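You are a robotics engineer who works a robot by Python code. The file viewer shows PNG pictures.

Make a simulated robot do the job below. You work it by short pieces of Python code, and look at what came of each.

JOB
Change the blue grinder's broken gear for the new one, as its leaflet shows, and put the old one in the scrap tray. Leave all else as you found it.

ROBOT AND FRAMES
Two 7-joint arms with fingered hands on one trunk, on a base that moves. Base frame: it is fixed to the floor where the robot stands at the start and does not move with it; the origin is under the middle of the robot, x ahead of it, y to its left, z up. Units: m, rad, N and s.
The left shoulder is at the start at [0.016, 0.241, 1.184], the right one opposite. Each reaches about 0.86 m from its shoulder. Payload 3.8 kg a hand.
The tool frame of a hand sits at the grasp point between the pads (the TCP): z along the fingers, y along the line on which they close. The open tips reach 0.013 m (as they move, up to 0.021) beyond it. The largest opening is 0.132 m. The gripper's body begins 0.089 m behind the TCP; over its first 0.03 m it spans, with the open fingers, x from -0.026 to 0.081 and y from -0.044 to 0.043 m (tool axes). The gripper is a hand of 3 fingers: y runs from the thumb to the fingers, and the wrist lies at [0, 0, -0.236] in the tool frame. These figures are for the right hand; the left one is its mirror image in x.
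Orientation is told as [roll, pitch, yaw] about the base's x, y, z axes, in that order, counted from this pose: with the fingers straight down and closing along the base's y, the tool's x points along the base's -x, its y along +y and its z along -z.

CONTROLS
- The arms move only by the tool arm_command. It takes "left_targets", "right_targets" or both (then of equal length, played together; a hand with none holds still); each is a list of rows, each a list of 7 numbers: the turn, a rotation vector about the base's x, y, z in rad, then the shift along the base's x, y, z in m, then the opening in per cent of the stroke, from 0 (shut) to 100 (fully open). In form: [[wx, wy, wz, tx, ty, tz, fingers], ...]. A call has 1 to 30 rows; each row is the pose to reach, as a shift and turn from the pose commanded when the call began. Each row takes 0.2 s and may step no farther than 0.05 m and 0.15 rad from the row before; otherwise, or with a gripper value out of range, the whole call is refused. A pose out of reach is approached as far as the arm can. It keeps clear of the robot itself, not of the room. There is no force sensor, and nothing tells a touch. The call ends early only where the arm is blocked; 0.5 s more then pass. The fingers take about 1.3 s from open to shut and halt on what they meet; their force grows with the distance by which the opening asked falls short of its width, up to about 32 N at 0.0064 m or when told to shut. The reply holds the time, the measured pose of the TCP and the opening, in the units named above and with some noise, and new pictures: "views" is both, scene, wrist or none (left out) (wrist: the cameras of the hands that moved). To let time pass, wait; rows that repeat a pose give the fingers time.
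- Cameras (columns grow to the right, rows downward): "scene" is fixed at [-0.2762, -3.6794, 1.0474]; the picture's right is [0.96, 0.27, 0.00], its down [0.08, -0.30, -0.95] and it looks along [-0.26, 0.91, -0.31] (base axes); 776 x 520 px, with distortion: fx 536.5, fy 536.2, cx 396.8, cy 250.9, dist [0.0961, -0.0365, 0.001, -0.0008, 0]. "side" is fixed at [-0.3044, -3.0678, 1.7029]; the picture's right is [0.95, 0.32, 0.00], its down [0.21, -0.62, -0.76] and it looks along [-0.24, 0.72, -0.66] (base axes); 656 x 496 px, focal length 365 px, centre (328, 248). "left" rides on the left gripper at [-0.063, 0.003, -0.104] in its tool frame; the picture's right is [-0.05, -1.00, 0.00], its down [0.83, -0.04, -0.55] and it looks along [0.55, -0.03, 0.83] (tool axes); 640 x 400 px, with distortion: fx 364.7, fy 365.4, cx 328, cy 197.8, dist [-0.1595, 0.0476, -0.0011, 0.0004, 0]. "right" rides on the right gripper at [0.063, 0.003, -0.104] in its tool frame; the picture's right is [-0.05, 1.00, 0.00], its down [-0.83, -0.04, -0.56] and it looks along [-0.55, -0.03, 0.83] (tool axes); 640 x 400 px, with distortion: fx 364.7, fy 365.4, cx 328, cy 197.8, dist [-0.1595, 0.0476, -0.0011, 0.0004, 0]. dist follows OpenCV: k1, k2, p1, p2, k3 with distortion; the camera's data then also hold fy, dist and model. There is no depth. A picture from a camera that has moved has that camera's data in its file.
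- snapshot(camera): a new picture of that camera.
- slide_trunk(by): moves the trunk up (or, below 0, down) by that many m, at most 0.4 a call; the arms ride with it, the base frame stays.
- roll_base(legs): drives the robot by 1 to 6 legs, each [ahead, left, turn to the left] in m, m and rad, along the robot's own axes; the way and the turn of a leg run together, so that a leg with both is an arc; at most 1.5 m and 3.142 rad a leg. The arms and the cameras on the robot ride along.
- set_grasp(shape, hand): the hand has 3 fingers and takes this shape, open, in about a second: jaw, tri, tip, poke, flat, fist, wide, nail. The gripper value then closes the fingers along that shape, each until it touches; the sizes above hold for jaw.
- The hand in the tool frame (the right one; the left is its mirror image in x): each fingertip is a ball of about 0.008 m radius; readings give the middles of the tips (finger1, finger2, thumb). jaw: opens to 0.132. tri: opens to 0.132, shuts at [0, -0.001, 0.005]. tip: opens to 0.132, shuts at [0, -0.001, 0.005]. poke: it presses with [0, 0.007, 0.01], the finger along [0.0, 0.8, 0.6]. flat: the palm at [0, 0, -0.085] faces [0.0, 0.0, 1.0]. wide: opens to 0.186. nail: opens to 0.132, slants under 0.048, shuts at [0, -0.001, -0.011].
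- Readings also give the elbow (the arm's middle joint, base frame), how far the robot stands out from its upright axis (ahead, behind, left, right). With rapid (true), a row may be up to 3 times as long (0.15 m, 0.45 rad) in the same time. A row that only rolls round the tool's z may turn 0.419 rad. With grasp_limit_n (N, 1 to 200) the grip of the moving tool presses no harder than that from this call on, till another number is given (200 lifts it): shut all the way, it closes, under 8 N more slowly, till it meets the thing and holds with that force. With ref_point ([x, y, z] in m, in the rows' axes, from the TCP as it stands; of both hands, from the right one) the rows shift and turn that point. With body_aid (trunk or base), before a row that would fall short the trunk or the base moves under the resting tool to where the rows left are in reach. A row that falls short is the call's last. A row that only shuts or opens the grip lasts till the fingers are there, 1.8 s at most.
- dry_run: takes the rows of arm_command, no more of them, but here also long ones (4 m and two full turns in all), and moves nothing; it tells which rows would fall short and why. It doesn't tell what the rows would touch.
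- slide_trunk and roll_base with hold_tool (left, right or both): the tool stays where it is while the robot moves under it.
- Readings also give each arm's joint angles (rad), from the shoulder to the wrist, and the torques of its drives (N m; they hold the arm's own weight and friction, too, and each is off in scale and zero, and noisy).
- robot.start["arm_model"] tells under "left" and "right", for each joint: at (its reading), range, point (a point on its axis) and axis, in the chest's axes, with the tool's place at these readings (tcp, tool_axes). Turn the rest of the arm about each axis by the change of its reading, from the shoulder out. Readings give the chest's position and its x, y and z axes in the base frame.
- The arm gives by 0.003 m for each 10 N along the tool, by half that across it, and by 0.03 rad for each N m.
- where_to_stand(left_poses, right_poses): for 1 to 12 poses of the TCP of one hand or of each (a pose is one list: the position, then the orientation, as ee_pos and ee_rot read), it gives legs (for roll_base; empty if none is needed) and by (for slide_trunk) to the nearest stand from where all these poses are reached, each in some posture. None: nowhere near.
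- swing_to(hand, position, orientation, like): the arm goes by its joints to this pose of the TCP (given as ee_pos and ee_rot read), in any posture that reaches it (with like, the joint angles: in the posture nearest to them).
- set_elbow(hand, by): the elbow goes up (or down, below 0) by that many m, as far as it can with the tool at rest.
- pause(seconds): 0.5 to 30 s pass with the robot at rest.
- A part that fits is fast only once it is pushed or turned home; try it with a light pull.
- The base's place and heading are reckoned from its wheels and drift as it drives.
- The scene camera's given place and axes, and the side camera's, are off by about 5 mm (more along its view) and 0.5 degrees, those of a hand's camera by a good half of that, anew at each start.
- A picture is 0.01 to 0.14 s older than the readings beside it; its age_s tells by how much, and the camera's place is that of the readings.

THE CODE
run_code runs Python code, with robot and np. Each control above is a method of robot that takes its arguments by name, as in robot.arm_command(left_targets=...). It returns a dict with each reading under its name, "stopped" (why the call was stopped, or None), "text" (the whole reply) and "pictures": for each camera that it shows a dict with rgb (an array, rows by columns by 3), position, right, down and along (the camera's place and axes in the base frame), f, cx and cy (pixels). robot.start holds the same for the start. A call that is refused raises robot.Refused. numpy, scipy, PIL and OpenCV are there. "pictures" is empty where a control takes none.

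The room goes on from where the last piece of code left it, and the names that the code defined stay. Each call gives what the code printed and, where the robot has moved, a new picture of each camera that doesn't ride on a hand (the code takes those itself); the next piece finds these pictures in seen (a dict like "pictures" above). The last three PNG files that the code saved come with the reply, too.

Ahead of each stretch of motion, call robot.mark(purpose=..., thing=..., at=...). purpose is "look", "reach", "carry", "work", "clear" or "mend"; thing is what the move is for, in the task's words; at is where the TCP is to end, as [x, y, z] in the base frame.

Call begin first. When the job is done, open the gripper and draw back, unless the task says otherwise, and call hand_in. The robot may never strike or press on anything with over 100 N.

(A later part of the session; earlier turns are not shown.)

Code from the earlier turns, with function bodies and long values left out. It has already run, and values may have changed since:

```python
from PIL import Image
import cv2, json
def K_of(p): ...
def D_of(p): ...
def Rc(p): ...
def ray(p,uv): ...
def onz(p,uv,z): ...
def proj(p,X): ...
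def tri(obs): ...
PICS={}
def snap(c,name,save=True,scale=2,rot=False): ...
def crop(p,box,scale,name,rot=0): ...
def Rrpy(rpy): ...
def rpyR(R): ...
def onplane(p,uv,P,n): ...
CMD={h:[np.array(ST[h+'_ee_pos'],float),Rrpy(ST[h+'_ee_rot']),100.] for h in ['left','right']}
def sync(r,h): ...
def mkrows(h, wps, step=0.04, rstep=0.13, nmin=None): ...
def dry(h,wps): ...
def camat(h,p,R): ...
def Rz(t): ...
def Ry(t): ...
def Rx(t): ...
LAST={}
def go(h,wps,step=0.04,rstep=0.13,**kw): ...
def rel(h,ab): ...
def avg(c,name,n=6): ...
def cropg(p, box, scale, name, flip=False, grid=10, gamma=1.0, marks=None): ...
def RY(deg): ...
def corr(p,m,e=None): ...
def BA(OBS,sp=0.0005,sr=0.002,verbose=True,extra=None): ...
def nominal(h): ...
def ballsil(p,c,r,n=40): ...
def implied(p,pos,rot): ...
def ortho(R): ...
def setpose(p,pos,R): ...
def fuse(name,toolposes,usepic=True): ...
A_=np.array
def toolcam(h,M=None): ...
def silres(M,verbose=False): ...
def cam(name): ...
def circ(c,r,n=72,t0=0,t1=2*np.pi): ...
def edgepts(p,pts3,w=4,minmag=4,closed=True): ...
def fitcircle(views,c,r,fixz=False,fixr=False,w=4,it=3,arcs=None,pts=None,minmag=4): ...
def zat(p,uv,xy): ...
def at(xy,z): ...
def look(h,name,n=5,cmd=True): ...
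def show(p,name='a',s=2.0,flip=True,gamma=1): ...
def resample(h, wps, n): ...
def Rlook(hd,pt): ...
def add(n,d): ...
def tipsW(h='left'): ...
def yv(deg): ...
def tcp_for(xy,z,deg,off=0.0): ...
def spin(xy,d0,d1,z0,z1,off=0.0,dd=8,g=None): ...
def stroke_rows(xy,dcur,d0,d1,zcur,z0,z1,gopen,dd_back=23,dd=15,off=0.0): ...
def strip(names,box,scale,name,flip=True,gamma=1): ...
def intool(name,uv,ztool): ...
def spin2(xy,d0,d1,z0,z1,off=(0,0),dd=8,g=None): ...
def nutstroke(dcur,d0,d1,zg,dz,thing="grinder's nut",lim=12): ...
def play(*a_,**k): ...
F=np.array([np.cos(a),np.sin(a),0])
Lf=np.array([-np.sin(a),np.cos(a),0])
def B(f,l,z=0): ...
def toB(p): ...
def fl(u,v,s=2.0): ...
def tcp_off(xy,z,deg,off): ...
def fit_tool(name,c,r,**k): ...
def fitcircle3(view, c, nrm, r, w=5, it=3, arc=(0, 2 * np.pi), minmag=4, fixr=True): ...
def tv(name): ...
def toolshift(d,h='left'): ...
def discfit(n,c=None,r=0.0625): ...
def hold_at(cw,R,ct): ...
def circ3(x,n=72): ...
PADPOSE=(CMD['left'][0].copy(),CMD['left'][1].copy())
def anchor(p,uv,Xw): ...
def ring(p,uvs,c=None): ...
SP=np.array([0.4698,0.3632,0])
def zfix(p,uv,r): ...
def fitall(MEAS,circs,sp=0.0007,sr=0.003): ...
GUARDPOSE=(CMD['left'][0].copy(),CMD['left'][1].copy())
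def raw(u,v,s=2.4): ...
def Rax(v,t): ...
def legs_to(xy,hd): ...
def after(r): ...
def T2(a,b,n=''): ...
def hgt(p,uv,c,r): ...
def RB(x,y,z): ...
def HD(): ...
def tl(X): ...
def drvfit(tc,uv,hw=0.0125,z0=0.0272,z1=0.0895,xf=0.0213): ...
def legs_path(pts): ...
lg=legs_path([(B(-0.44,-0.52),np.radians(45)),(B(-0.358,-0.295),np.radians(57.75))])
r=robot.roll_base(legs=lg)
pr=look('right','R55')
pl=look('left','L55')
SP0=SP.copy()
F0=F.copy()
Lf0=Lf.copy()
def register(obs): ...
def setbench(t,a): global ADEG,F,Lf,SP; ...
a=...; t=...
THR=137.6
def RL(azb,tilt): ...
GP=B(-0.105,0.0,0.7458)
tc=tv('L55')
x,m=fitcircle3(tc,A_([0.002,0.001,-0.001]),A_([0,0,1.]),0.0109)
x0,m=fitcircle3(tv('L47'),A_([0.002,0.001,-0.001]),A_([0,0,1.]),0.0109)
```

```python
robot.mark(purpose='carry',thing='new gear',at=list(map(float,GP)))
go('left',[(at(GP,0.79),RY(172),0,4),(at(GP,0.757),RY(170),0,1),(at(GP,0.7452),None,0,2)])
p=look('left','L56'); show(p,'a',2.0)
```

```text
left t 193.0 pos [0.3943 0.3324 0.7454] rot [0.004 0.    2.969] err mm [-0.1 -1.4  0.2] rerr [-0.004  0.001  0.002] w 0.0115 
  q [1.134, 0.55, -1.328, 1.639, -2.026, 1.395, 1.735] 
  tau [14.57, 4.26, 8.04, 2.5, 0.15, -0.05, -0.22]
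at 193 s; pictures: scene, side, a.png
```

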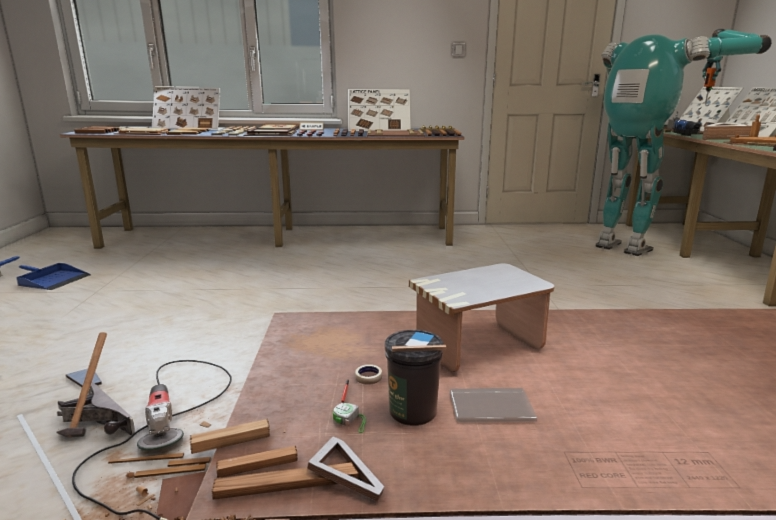

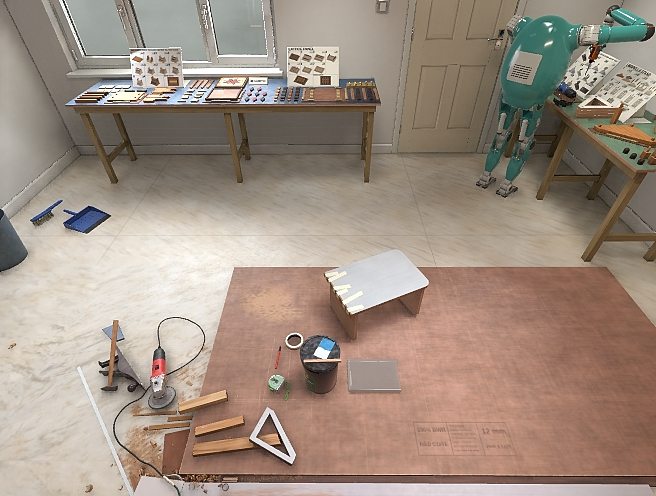

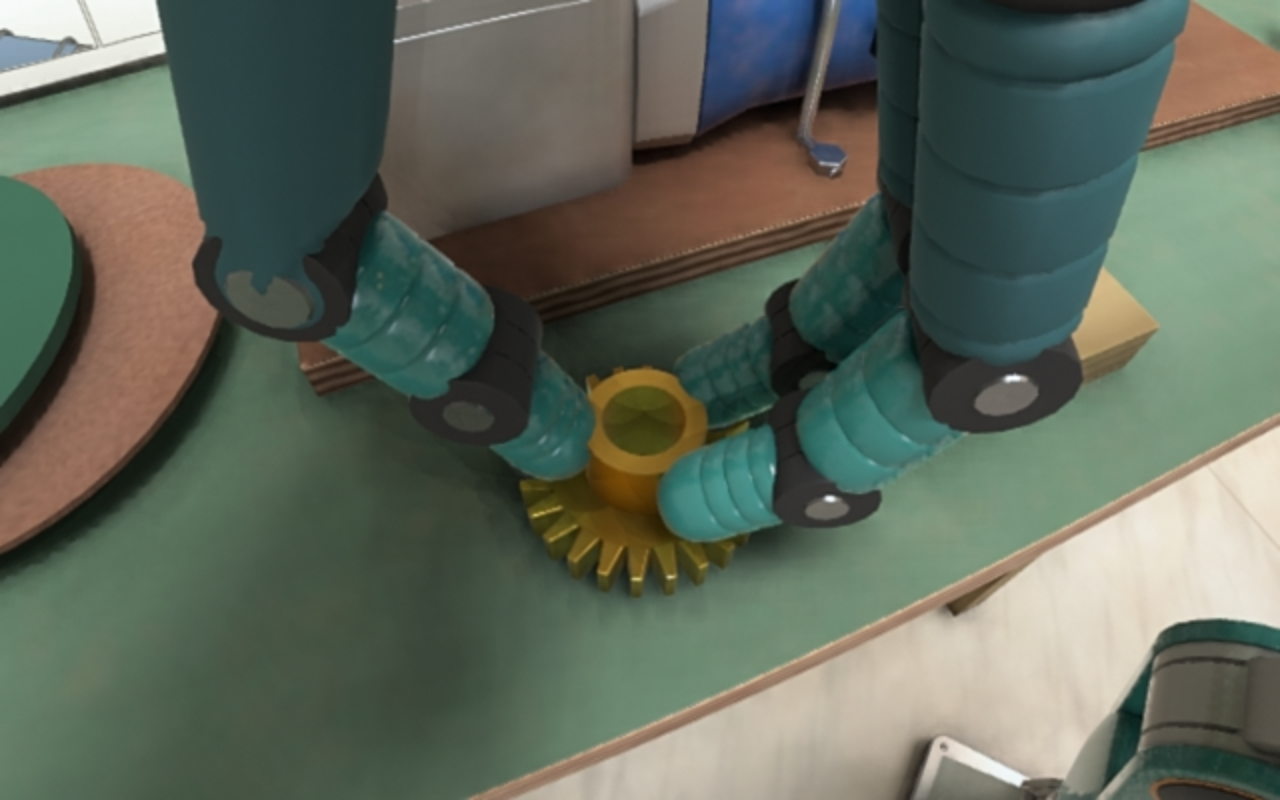

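```python
robot.mark(purpose='clear',thing='new gear',at=list(map(float,B(-0.071,0.076,0.83))))
go('left',[(None,None,28,1)],quiet=True)
S1=B(-0.026,-0.026,0.7935); S2=B(0.026,0.026,0.7935)
robot.mark(purpose='carry',thing='screwdriver to the near cover screw',at=list(map(float,at(S1,0.958))))
WATCH=(B(-0.071,0.076,0.83),RL(-58,35),100)
abl=mkrows('left',[(at(GP,0.79),RY(168),45,2),(WATCH[0],WATCH[1],100,7)])
abr=mkrows('right',[(B(-0.02,-0.06,1.02),RY(THR-18),0,12),(at(S1,0.985),RY(THR),0,3)])
play(left=abl,right=abr)
pl=look('left','L57'); pr=look('right','R57'); show(pl,'a',2.0); show(pr,'b',2.0); print(toB(A_(LAST['left_elbow'])),toB(A_(LAST['right_elbow'])))
```

```text
left t 197.7 pos [0.4077 0.4144 0.8296] rot [-0.005  0.612  2.398] err mm [ 1.  -1.7 -0.4] rerr [ 0.002 -0.004 -0.001] w 0.1318 
  q [1.016, 0.815, -0.99, 1.487, -1.431, 1.138, 0.501] 
  tau [13.79, 7.3, 8.34, 2.34, 0.58, -0.23, -0.19]
right t 197.7 pos [0.4786 0.3299 0.9845] rot [ 0.002 -0.004  2.398] err mm [ 1.2 -0.1 -0.5] rerr [ 0.001  0.004 -0.004] w 0.0377 
  q [1.534, 0.593, -1.091, 1.644, 1.513, -1.717, -1.637] 
  tau [17.24, 5.21, 7.48, 0.53, -0.08, 0.08, 0.06]
[-0.4428  0.1842  1.0654] [ 0.0879 -0.3013  1.1764]
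at 198 s; pictures: scene, side, a.png, b.png
```

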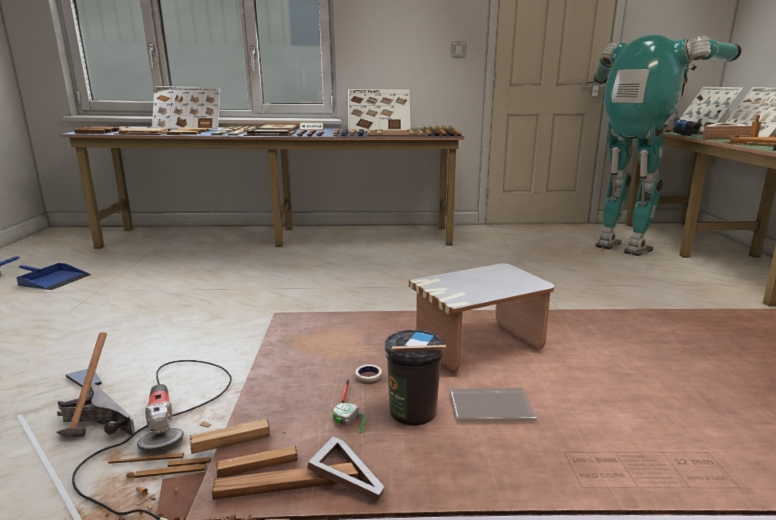

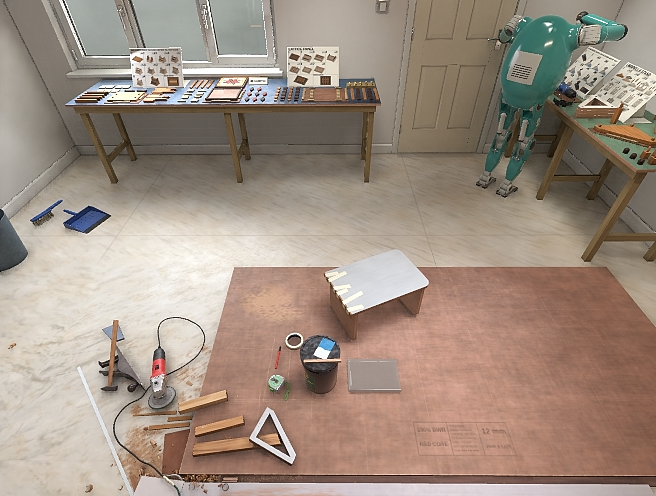

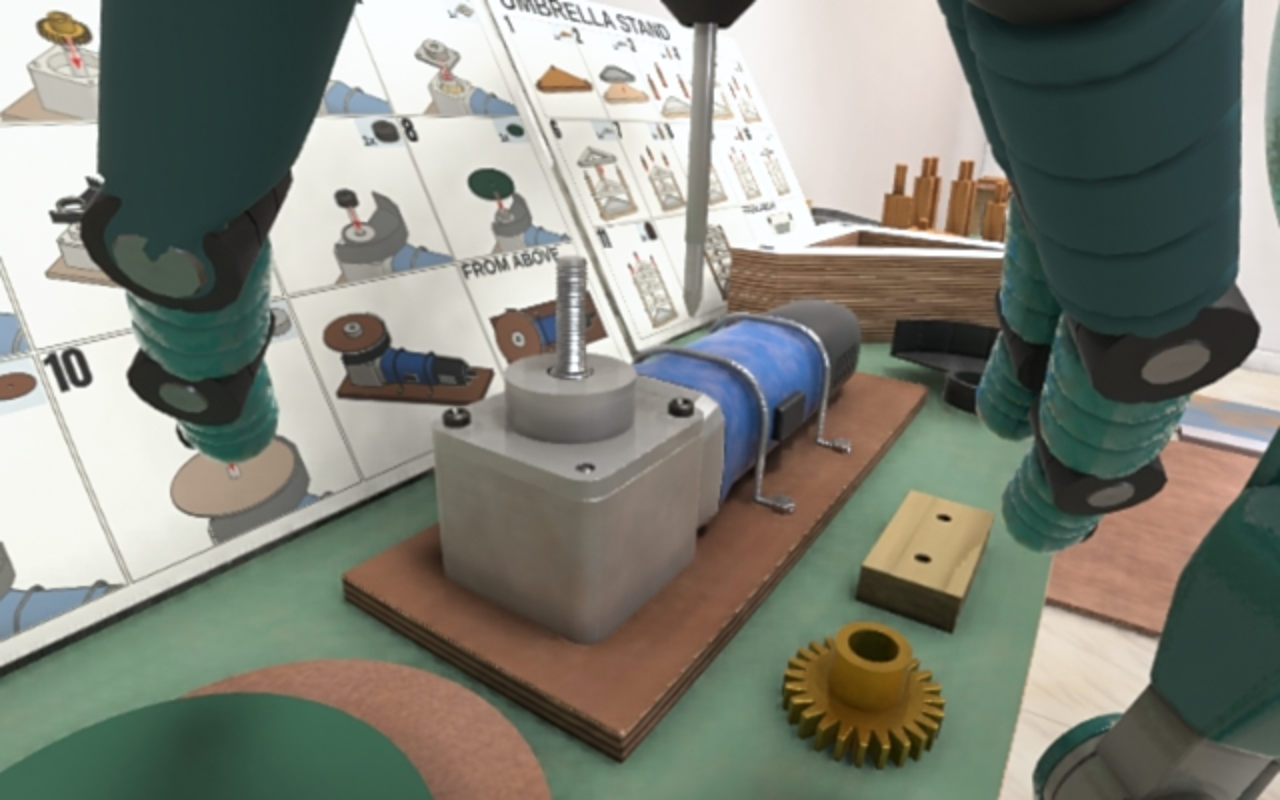

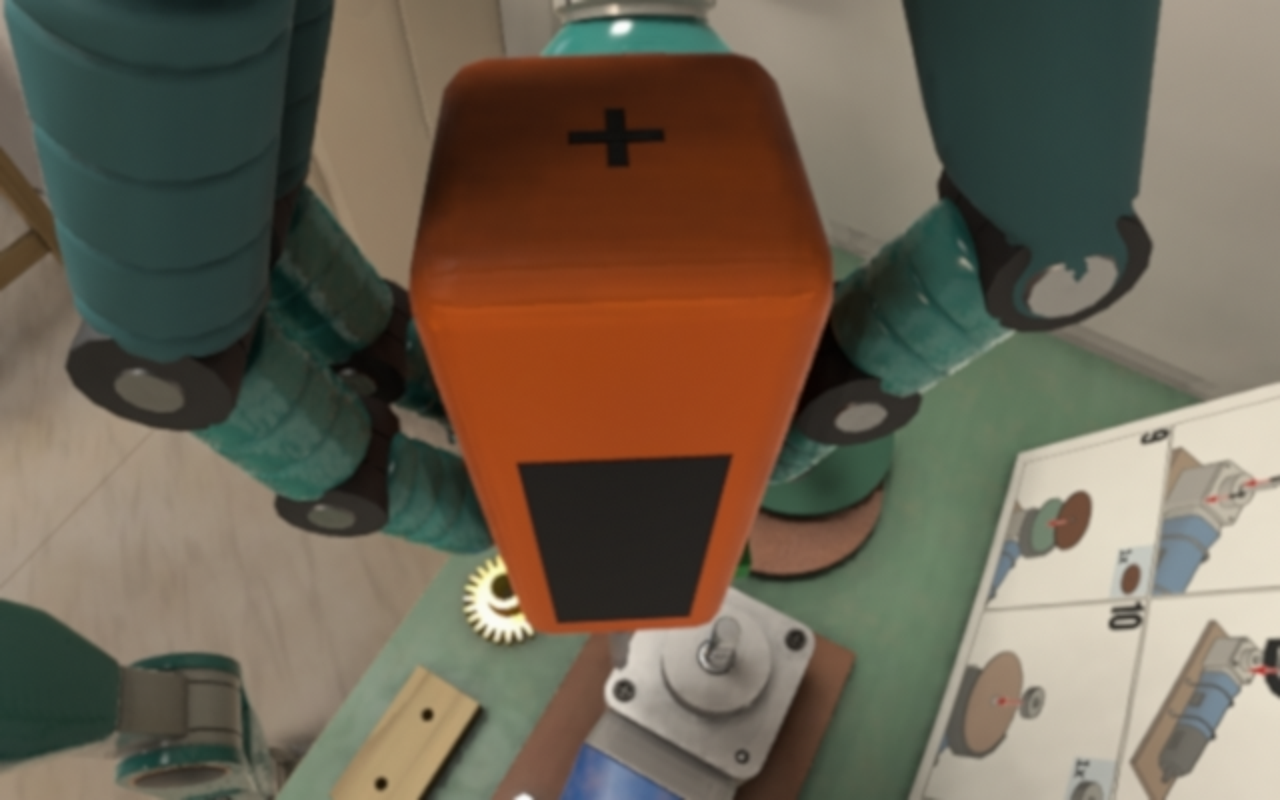

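```python
cropg(pl,(265,180,325,260),11,'a',flip=True,grid=10)
cropg(pr,(305,40,350,90),16,'b',flip=True,grid=10)
```

```text
at 198 s; pictures: a.png, b.png
```

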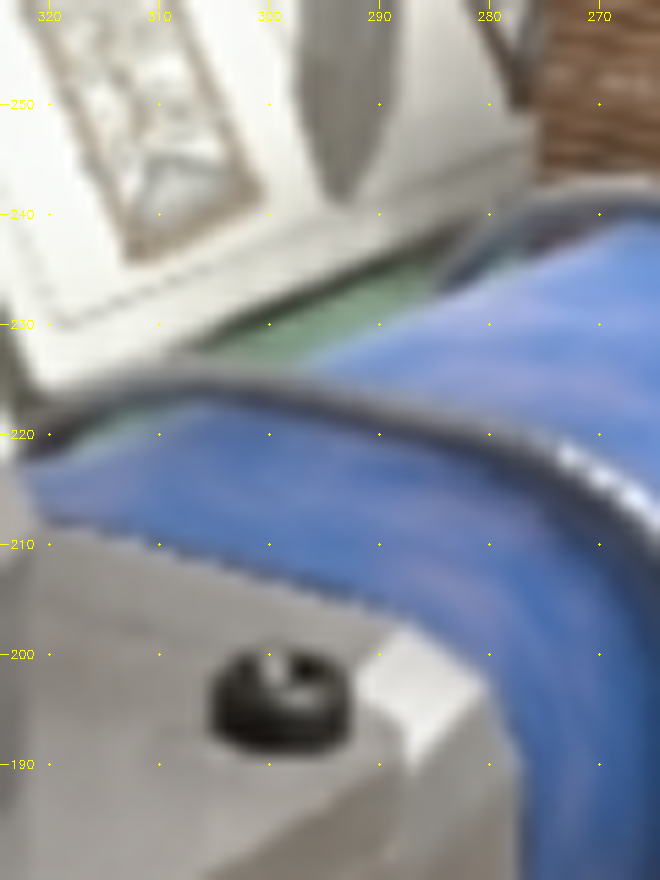

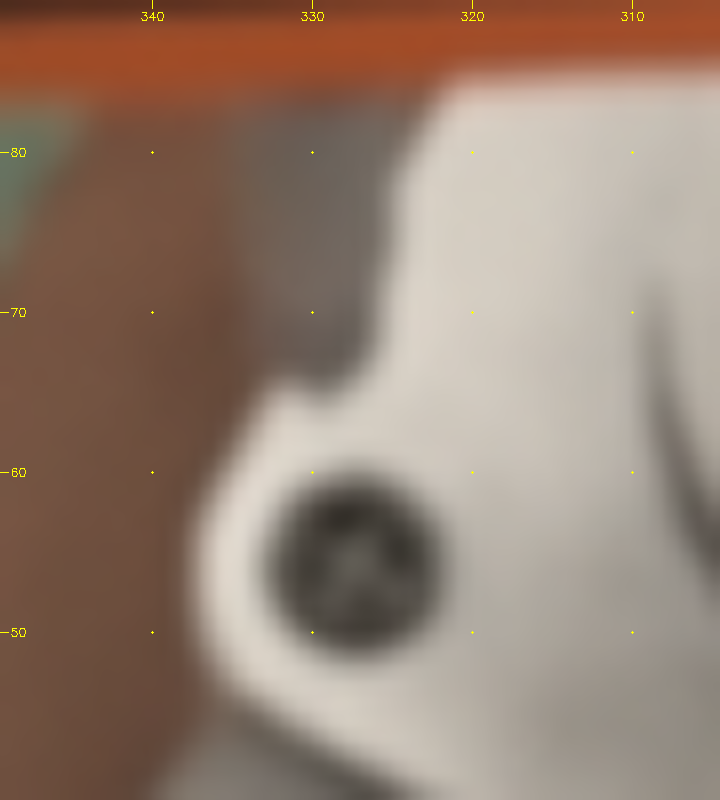

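```python
Xs,e=tri([(pl,(298.8,197.8)),(pr,(327.3,54.6))]); print('screw',toB(Xs),e)
for v in(66.5,67.5):
    Xt,e=tri([(pl,(293.3,241)),(pr,(329.7,v))]); print('tip',toB(Xt),e,'tool',(Xt-CMD['right'][0])@CMD['right'][1], 'd',np.round((Xt-Xs)*1000,1))
    print(proj(pr,circ(Xt+[0,0,0.005],0.0028,8)).round(1).tolist())
X2,e=tri([(pl,fl(456,414.5)),(pr,fl(796,639))]); print('far screw',toB(X2),e)
X3,e=tri([(pl,fl(571,259)),(pr,fl(725,629))]); print('spindle',toB(X3),e)
for a,b in[((922,558),(427,714)),((944,518),(381,783))]:
    X4,e=tri([(pl,fl(*a)),(pr,fl(*b))]); print('hole',toB(X4),e)
```

```text
screw [-0.0246 -0.0268  0.7915] [array([1.1, 0.1]), array([0.9, 0. ])]
tip [-0.0272 -0.0258  0.8217] [array([1.2, 0.1]), array([1.1, 0. ])] tool [-0.0008  0.0009  0.1633] d [-2.8  0.3 30.2]
[[328.0, 65.4], [326.9, 68.2], [328.1, 71.0], [330.8, 72.1], [333.6, 71.0], [334.8, 68.2], [333.6, 65.4], [330.8, 64.3]]
tip [-0.0276 -0.0252  0.8219] [array([1.2, 0.1]), array([1.1, 0. ])] tool [-0.0015  0.0009  0.1631] d [-3.3  0.7 30.4]
[[328.0, 66.5], [326.9, 69.3], [328.1, 72.0], [330.8, 73.1], [333.6, 72.0], [334.8, 69.2], [333.6, 66.4], [330.8, 65.3]]
far screw [0.0281 0.0247 0.7909] [array([1.2, 0.3]), array([ 0.9, -0.3])]
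spindle [ 0.0013 -0.0009  0.8399] [array([0.7, 0.1]), array([ 0.6, -0.1])]
hole [-0.1042 -0.0724  0.7361] [array([ 0.6, -0. ]), array([0.5, 0.1])]
hole [-0.1046 -0.1085  0.7358] [array([ 0.8, -0.1]), array([0.7, 0.2])]
at 198 s; pictures: none, as the robot has not moved
```

```python
robot.mark(purpose='reach',thing='near cover screw',at=list(map(float,at(S1,0.953))))
p0=CMD['right'][0]+A_([0.0028,-0.0003,0])
go('right',[(at(p0,0.966),None,0,1),(at(p0,0.9585),None,0,1)])
def both(n):
    global pl,pr
    pl=look('left','L%d'%n); pr=look('right','R%d'%n)
def zoomL(X,name='a',w=30,h0=20,h1=45,s=11,marks=None):
    u=proj(pl,X)[0].round().astype(int); cropg(pl,(u[0]-w,u[1]-h0,u[0]+w,u[1]+h1),s,name,flip=True,grid=10,marks=marks)
both(58); zoomL(S1); cropg(pr,(305,45,355,90),16,'b',flip=True,grid=10)
```

```text
right t 198.6 pos [0.479  0.3302 0.9583] rot [ 0.    -0.004  2.396] err mm [-1.2  0.5 -0.2] rerr [ 0.003  0.003 -0.006] w 0.0377 
  q [1.492, 0.586, -1.115, 1.648, 1.47, -1.681, -1.642] 
  tau [17.75, 4.0, 7.54, 0.36, -0.01, -0.01, 0.0]
at 199 s; pictures: scene, side, a.png, b.png
```

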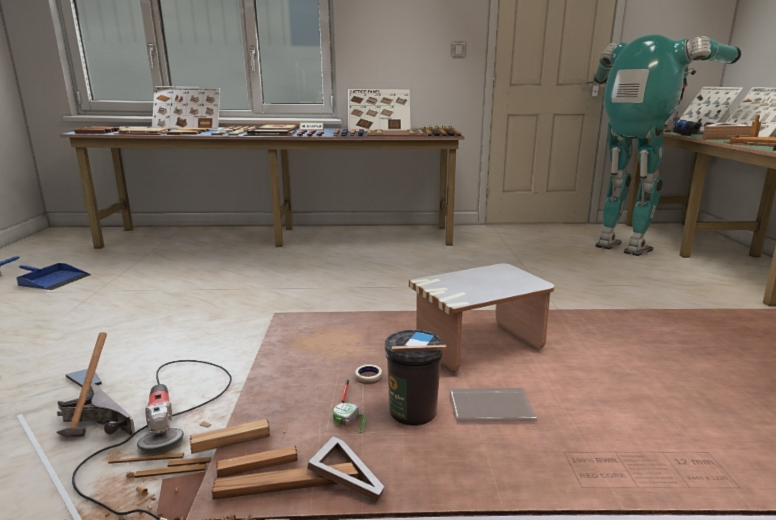

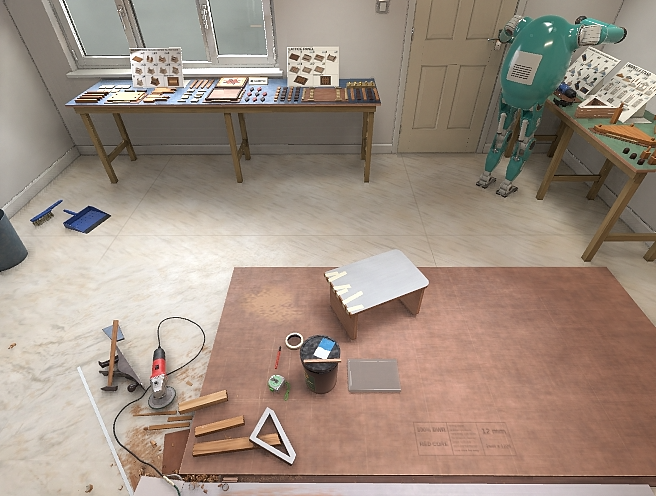

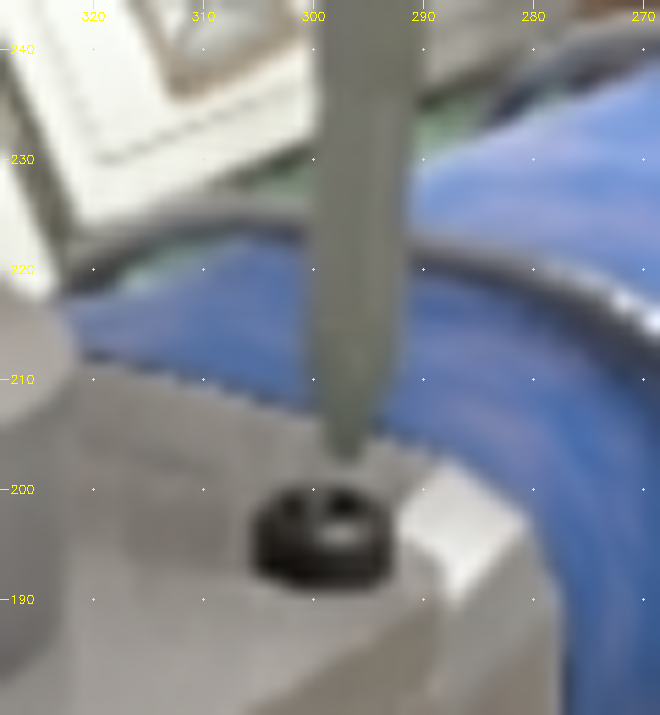

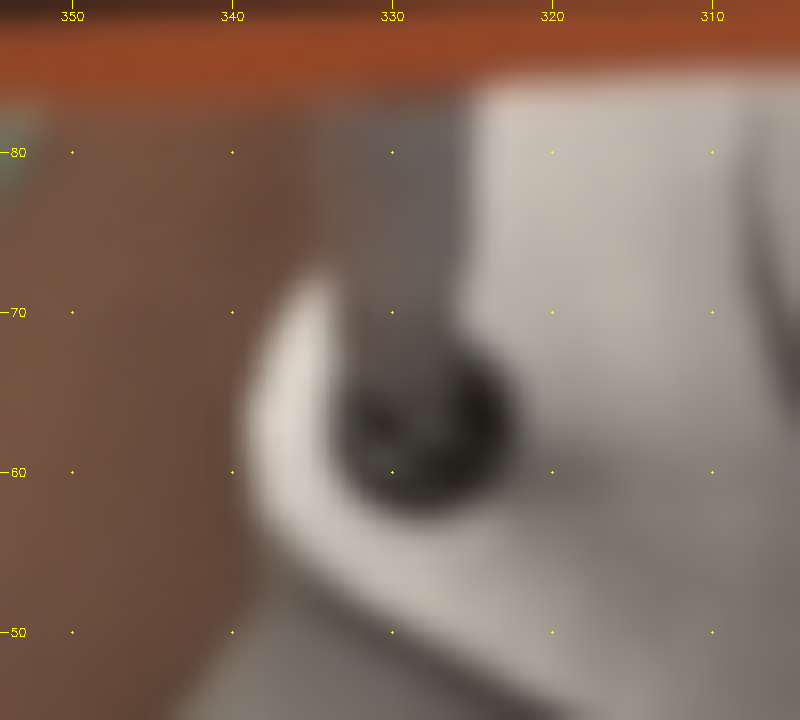

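```python
TIPR=(329.7,66.5)
def off(tl_,sl_,sr_,tr_=None):
    Xs,e=tri([(pl,sl_),(pr,sr_)]); Xt,e2=tri([(pl,tl_),(pr,tr_ or TIPR)]); d=Xt-Xs; print('tip-screw mm',np.round(d*1000,1),'screw',toB(Xs),e,e2); return d
d=off((297.0,202.3),(299.0,197.8),(328.2,63.7))
p0=CMD['right'][0]-A_([d[0],d[1],0]); zc=CMD['right'][0][2]-d[2]; print(zc)
robot.mark(purpose='work',thing='near cover screw',at=list(map(float,at(p0,zc-0.005))))
go('right',[(at(p0,zc+0.001),None,0,1),(at(p0,zc-0.002),None,0,1),(at(p0,zc-0.005),None,0,1)])
both(59); zoomL(S1); cropg(pr,(305,45,355,90),16,'b',flip=True,grid=10); show(pr,'c',2.0)
```

```text
tip-screw mm [-1.6  0.   3.7] screw [-0.0245 -0.0268  0.7915] [array([1.1, 0.1]), array([1., 0.])] [array([1.1, 0.1]), array([1., 0.])]
0.9548060679378837
right t 199.6 pos [0.4803 0.3292 0.9526] rot [ 0.    -0.008  2.396] err mm [-1.5 -0.5  2.8] rerr [ 0.005  0.006 -0.006] w 0.0378 
  q [1.48, 0.588, -1.121, 1.644, 1.461, -1.672, -1.649] 
  tau [15.26, 3.11, 4.85, -0.17, -0.05, -0.03, 0.01]
at 200 s; pictures: scene, side, a.png, b.png, c.png
```

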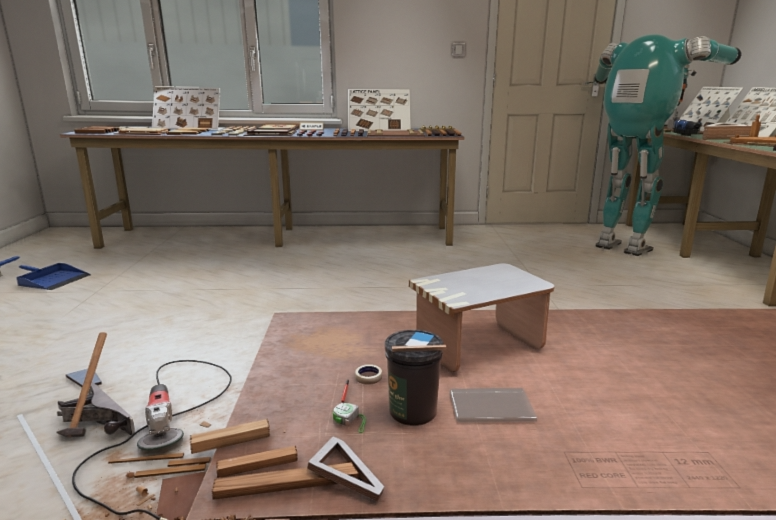

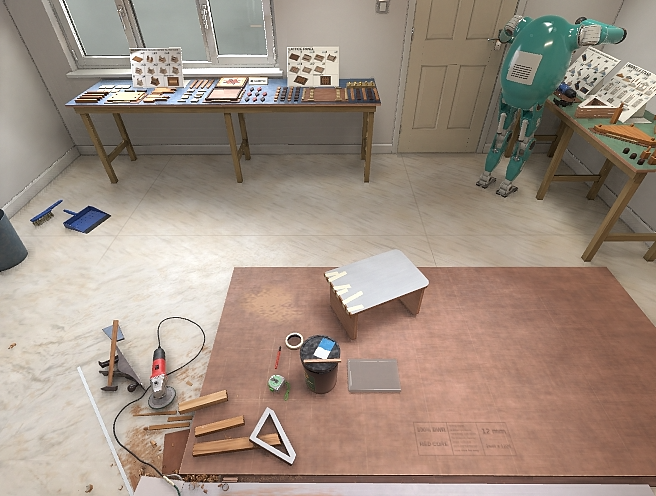

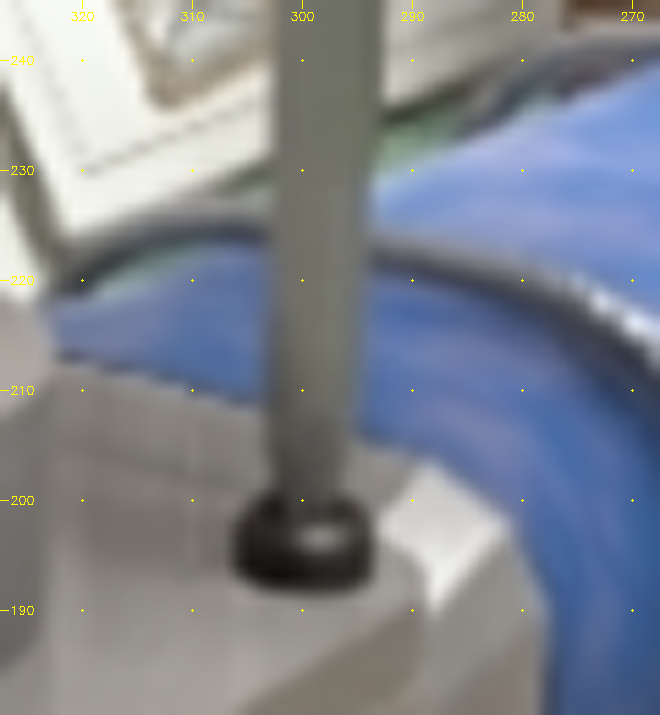

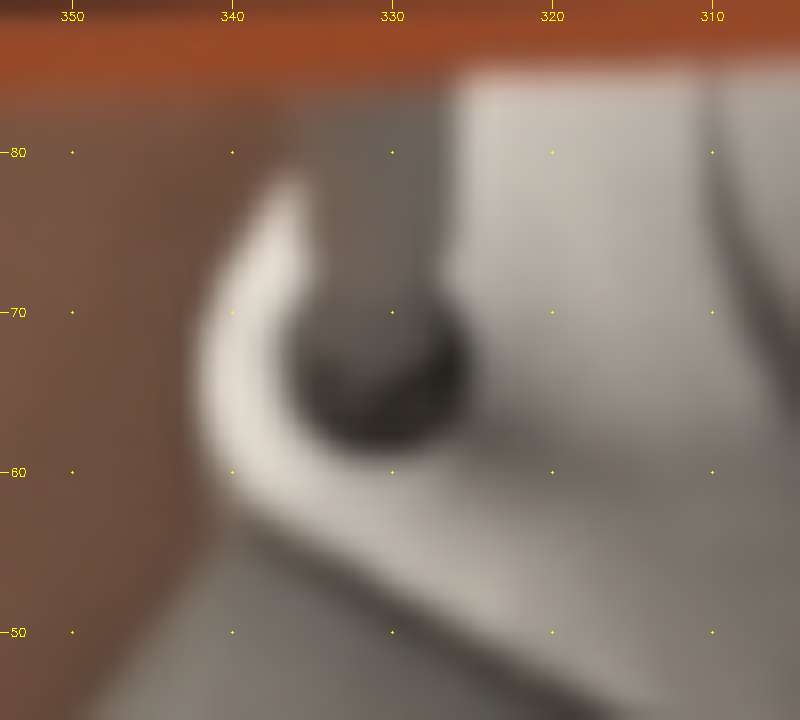

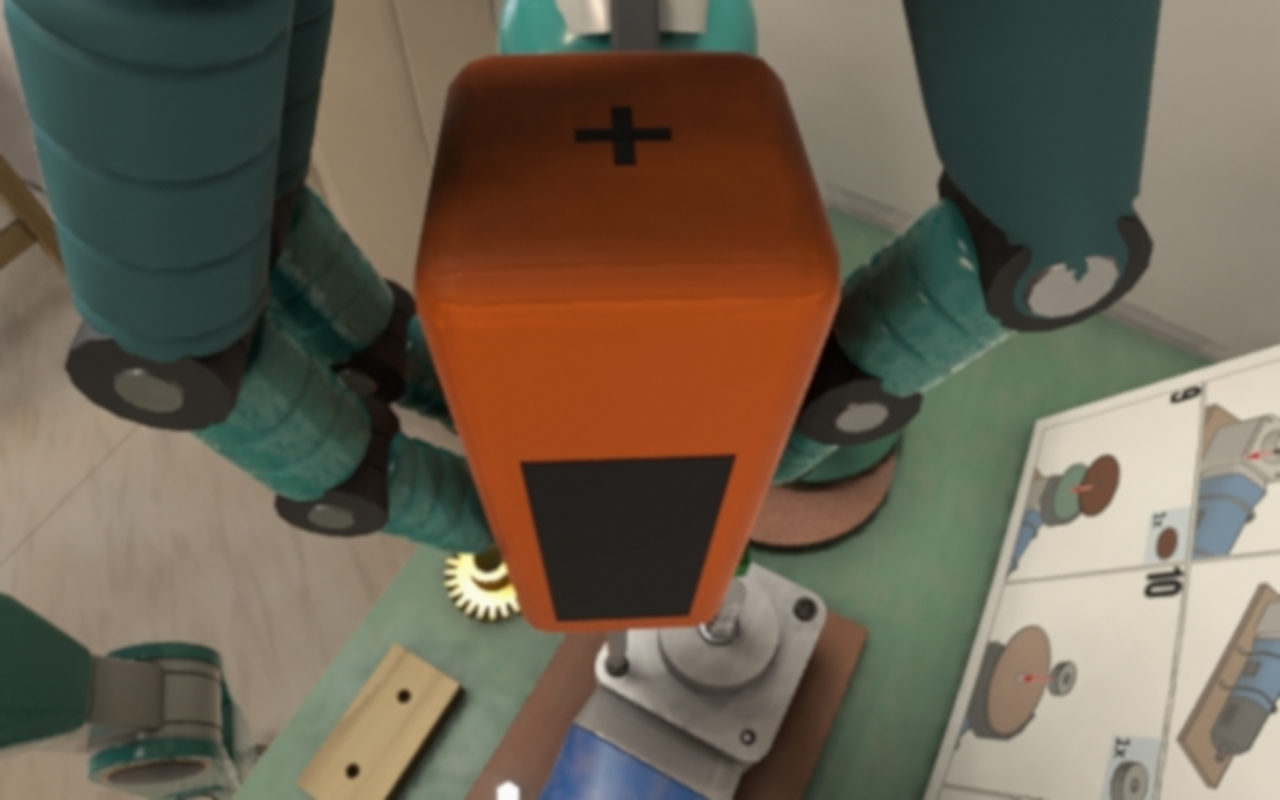

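```python
go('right',[(at(p0,zc-0.008),None,0,1),(None,None,0,3)])
both(60); zoomL(S1); cropg(pr,(305,45,355,90),16,'b',flip=True,grid=10); show(pr,'c',2.0); print(LAST['right_fingertips'])
```

```text
right t 201.2 pos [0.4811 0.33   0.953 ] rot [ 0.    -0.008  2.394] err mm [-0.7  0.3  6.2] rerr [ 0.005  0.006 -0.008] w 0.0379 
  q [1.478, 0.586, -1.121, 1.639, 1.459, -1.67, -1.655] 
  tau [13.21, 3.95, 3.29, 0.27, -0.07, -0.08, 0.04]
[[0.0117, 0.0257, 0.0034], [-0.0121, 0.0263, 0.0042], [0.0001, -0.0263, 0.0033]]
at 202 s; pictures: scene, side, a.png, b.png, c.png
```

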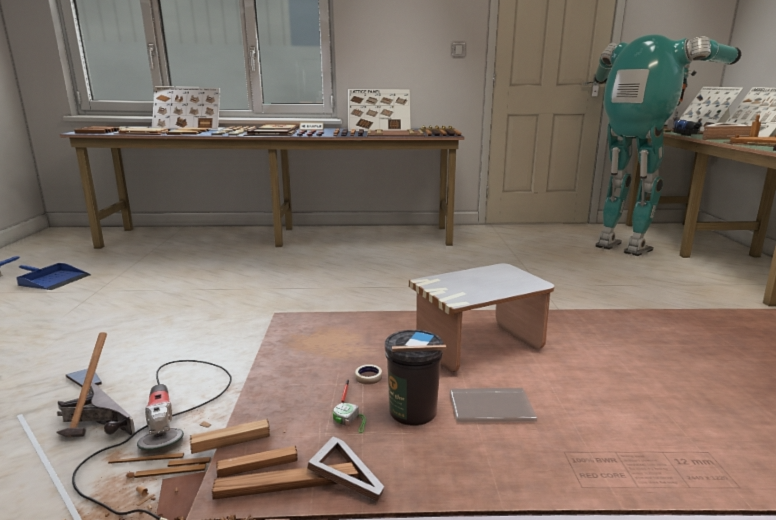

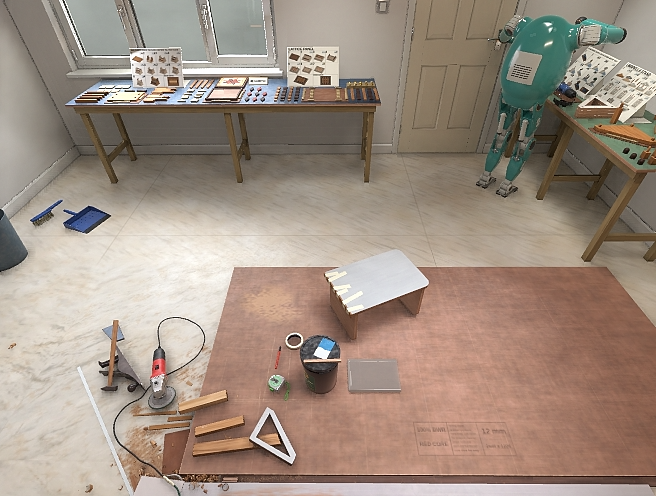

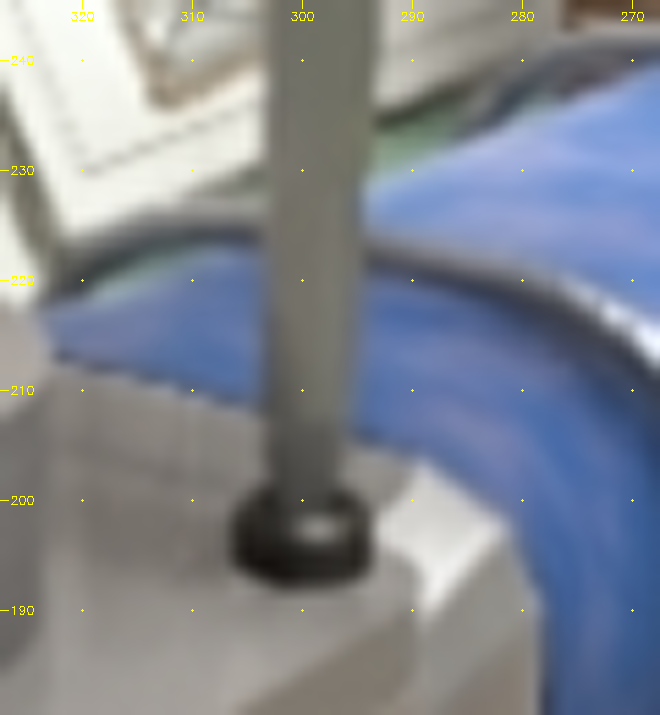

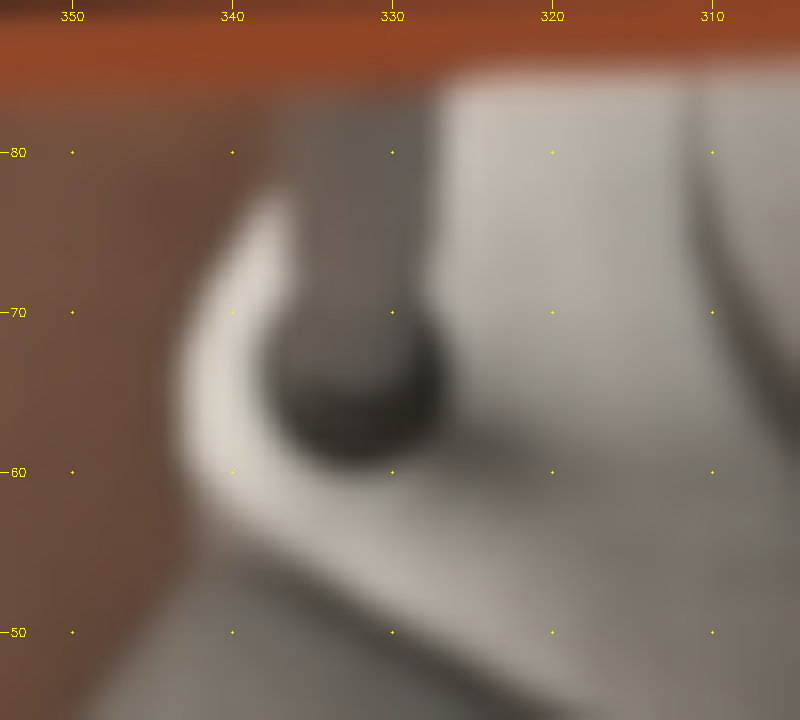

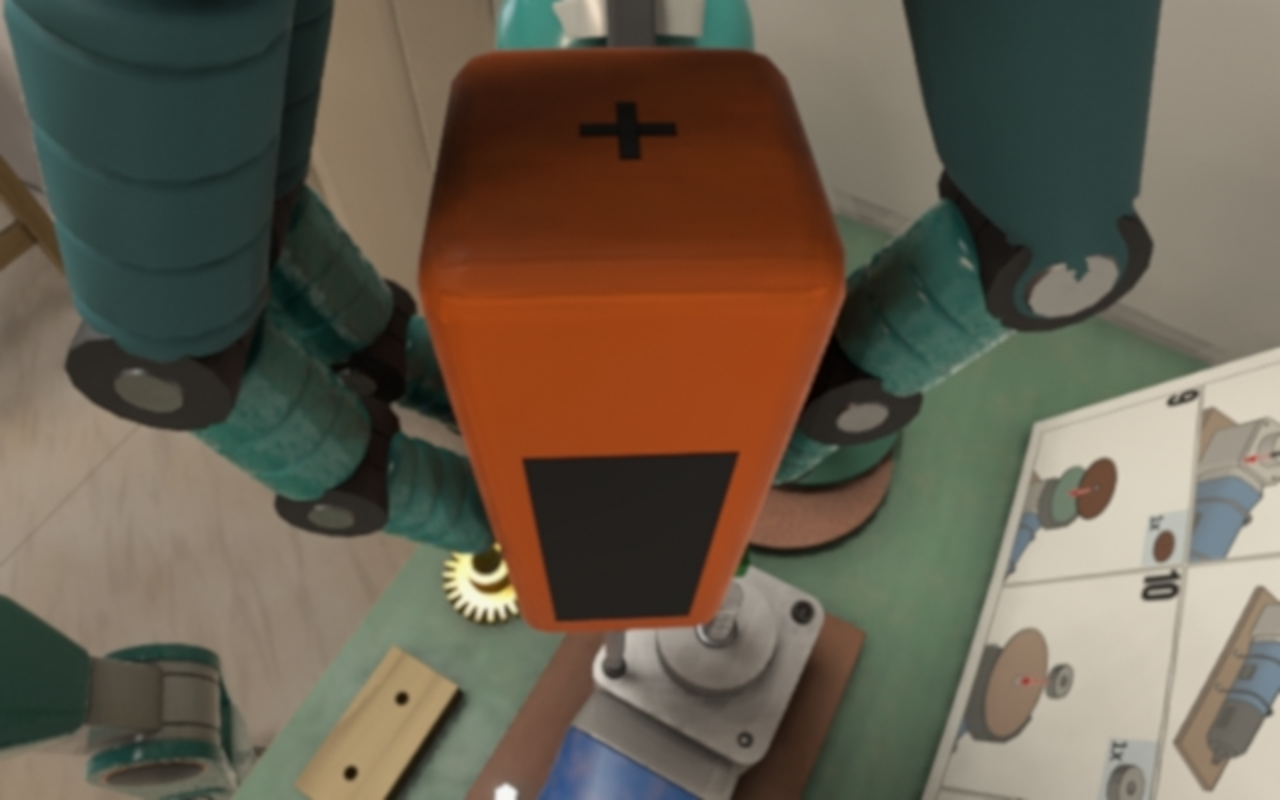

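```python
r=robot.pause(seconds=1.0); LAST.clear(); LAST.update(r); print(r['right_ee_pos'],r['right_joint torques'],r['time'])
both(61)
ims=[cv2.resize(PICS[k]['rgb'][180:225,280:320][::-1,::-1],None,fx=9,fy=9,interpolation=cv2.INTER_CUBIC) for k in('L59','L60','L61')]
Image.fromarray(np.hstack(ims)).save('a.png')
```

```text
[0.4811, 0.33, 0.9558] [10.96, 2.9, 1.51, 0.25, -0.05, -0.04, 0.03] 206.4
at 207 s; pictures: scene, side, a.png
```

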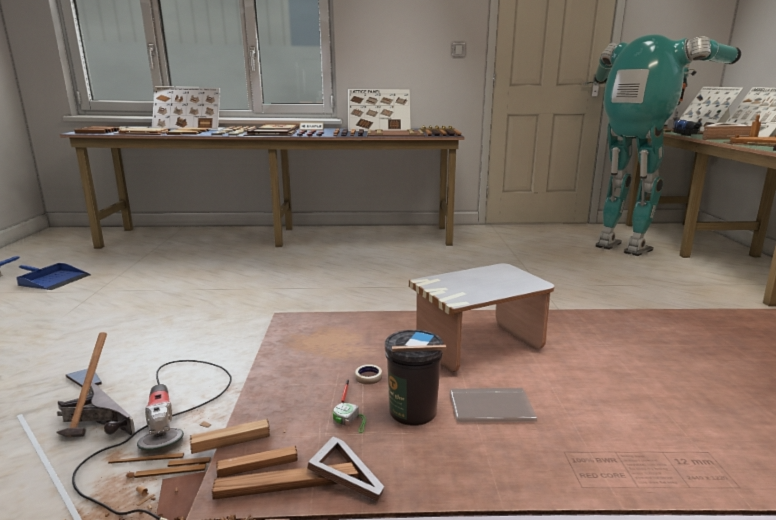

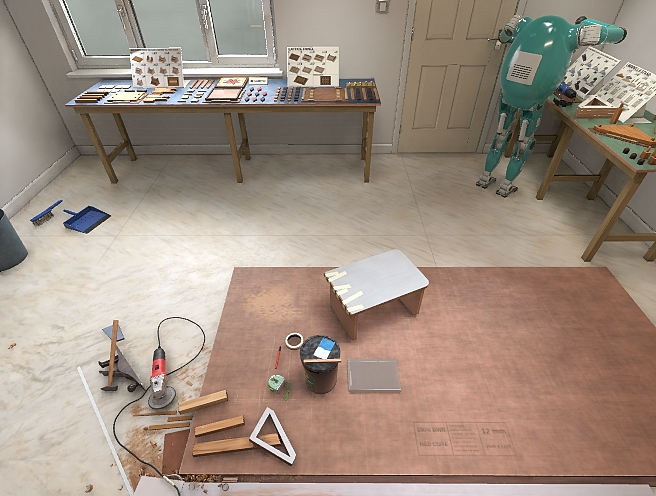

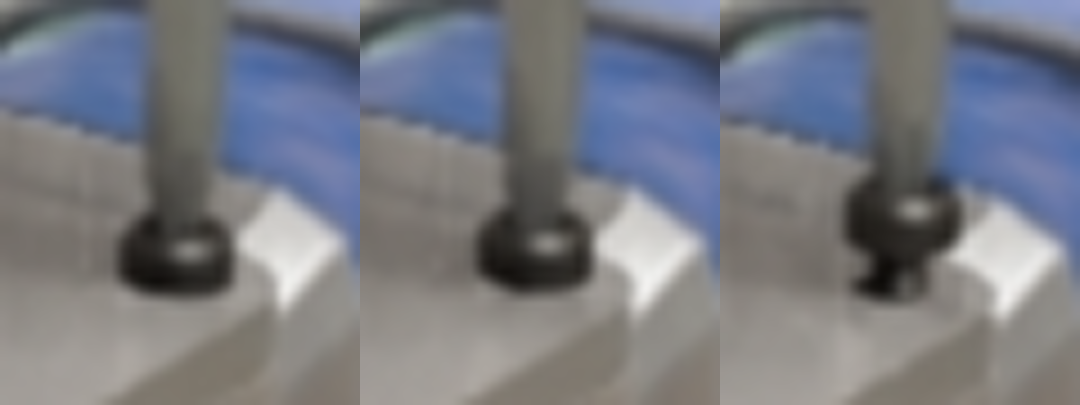

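```python
def snapL():
    return robot.snapshot(camera='left')['pictures']['left']['rgb']
def headv(rgb,u0,v0,v1,w=9):
    g=rgb[v0:v1,u0-w:u0+w+1].astype(float).max(2); dk=np.clip((75-g)/35,0,1); wd=dk.sum(1)
    rows=np.where(wd>7)[0]
    return (v0+rows.min(),v0+rows.max()) if len(rows) else None
hist=[]
im=snapL(); print(headv(PICS['L59']['rgb'],300,185,235),headv(PICS['L61']['rgb'],300,185,235),headv(im,300,185,235)); hist.append(im)
z=CMD['right'][0][2]
go('right',[(at(p0,z+0.0045),None,0,2),(at(p0,z+0.0055),None,0,6)],quiet=True)
im=snapL(); hist.append(im); print(LAST['time'],CMD['right'][0][2],LAST['right_ee_pos'],LAST['right_joint torques'][:3],headv(im,300,185,235))
both(62); hist.append(PICS['L62']['rgb'])
Image.fromarray(np.hstack([cv2.resize(i[180:235,280:320][::-1,::-1],None,fx=9,fy=9,interpolation=cv2.INTER_CUBIC) for i in hist])).save('a.png'); show(pr,'b',2.0)
```

```text
(np.int64(193), np.int64(195)) (np.int64(197), np.int64(199)) (np.int64(198), np.int64(199))
212.6 0.9523060679378836 [0.4811, 0.33, 0.9545] [15.7, 3.16, 5.29] (np.int64(198), np.int64(199))
at 214 s; pictures: scene, side, a.png, b.png
```

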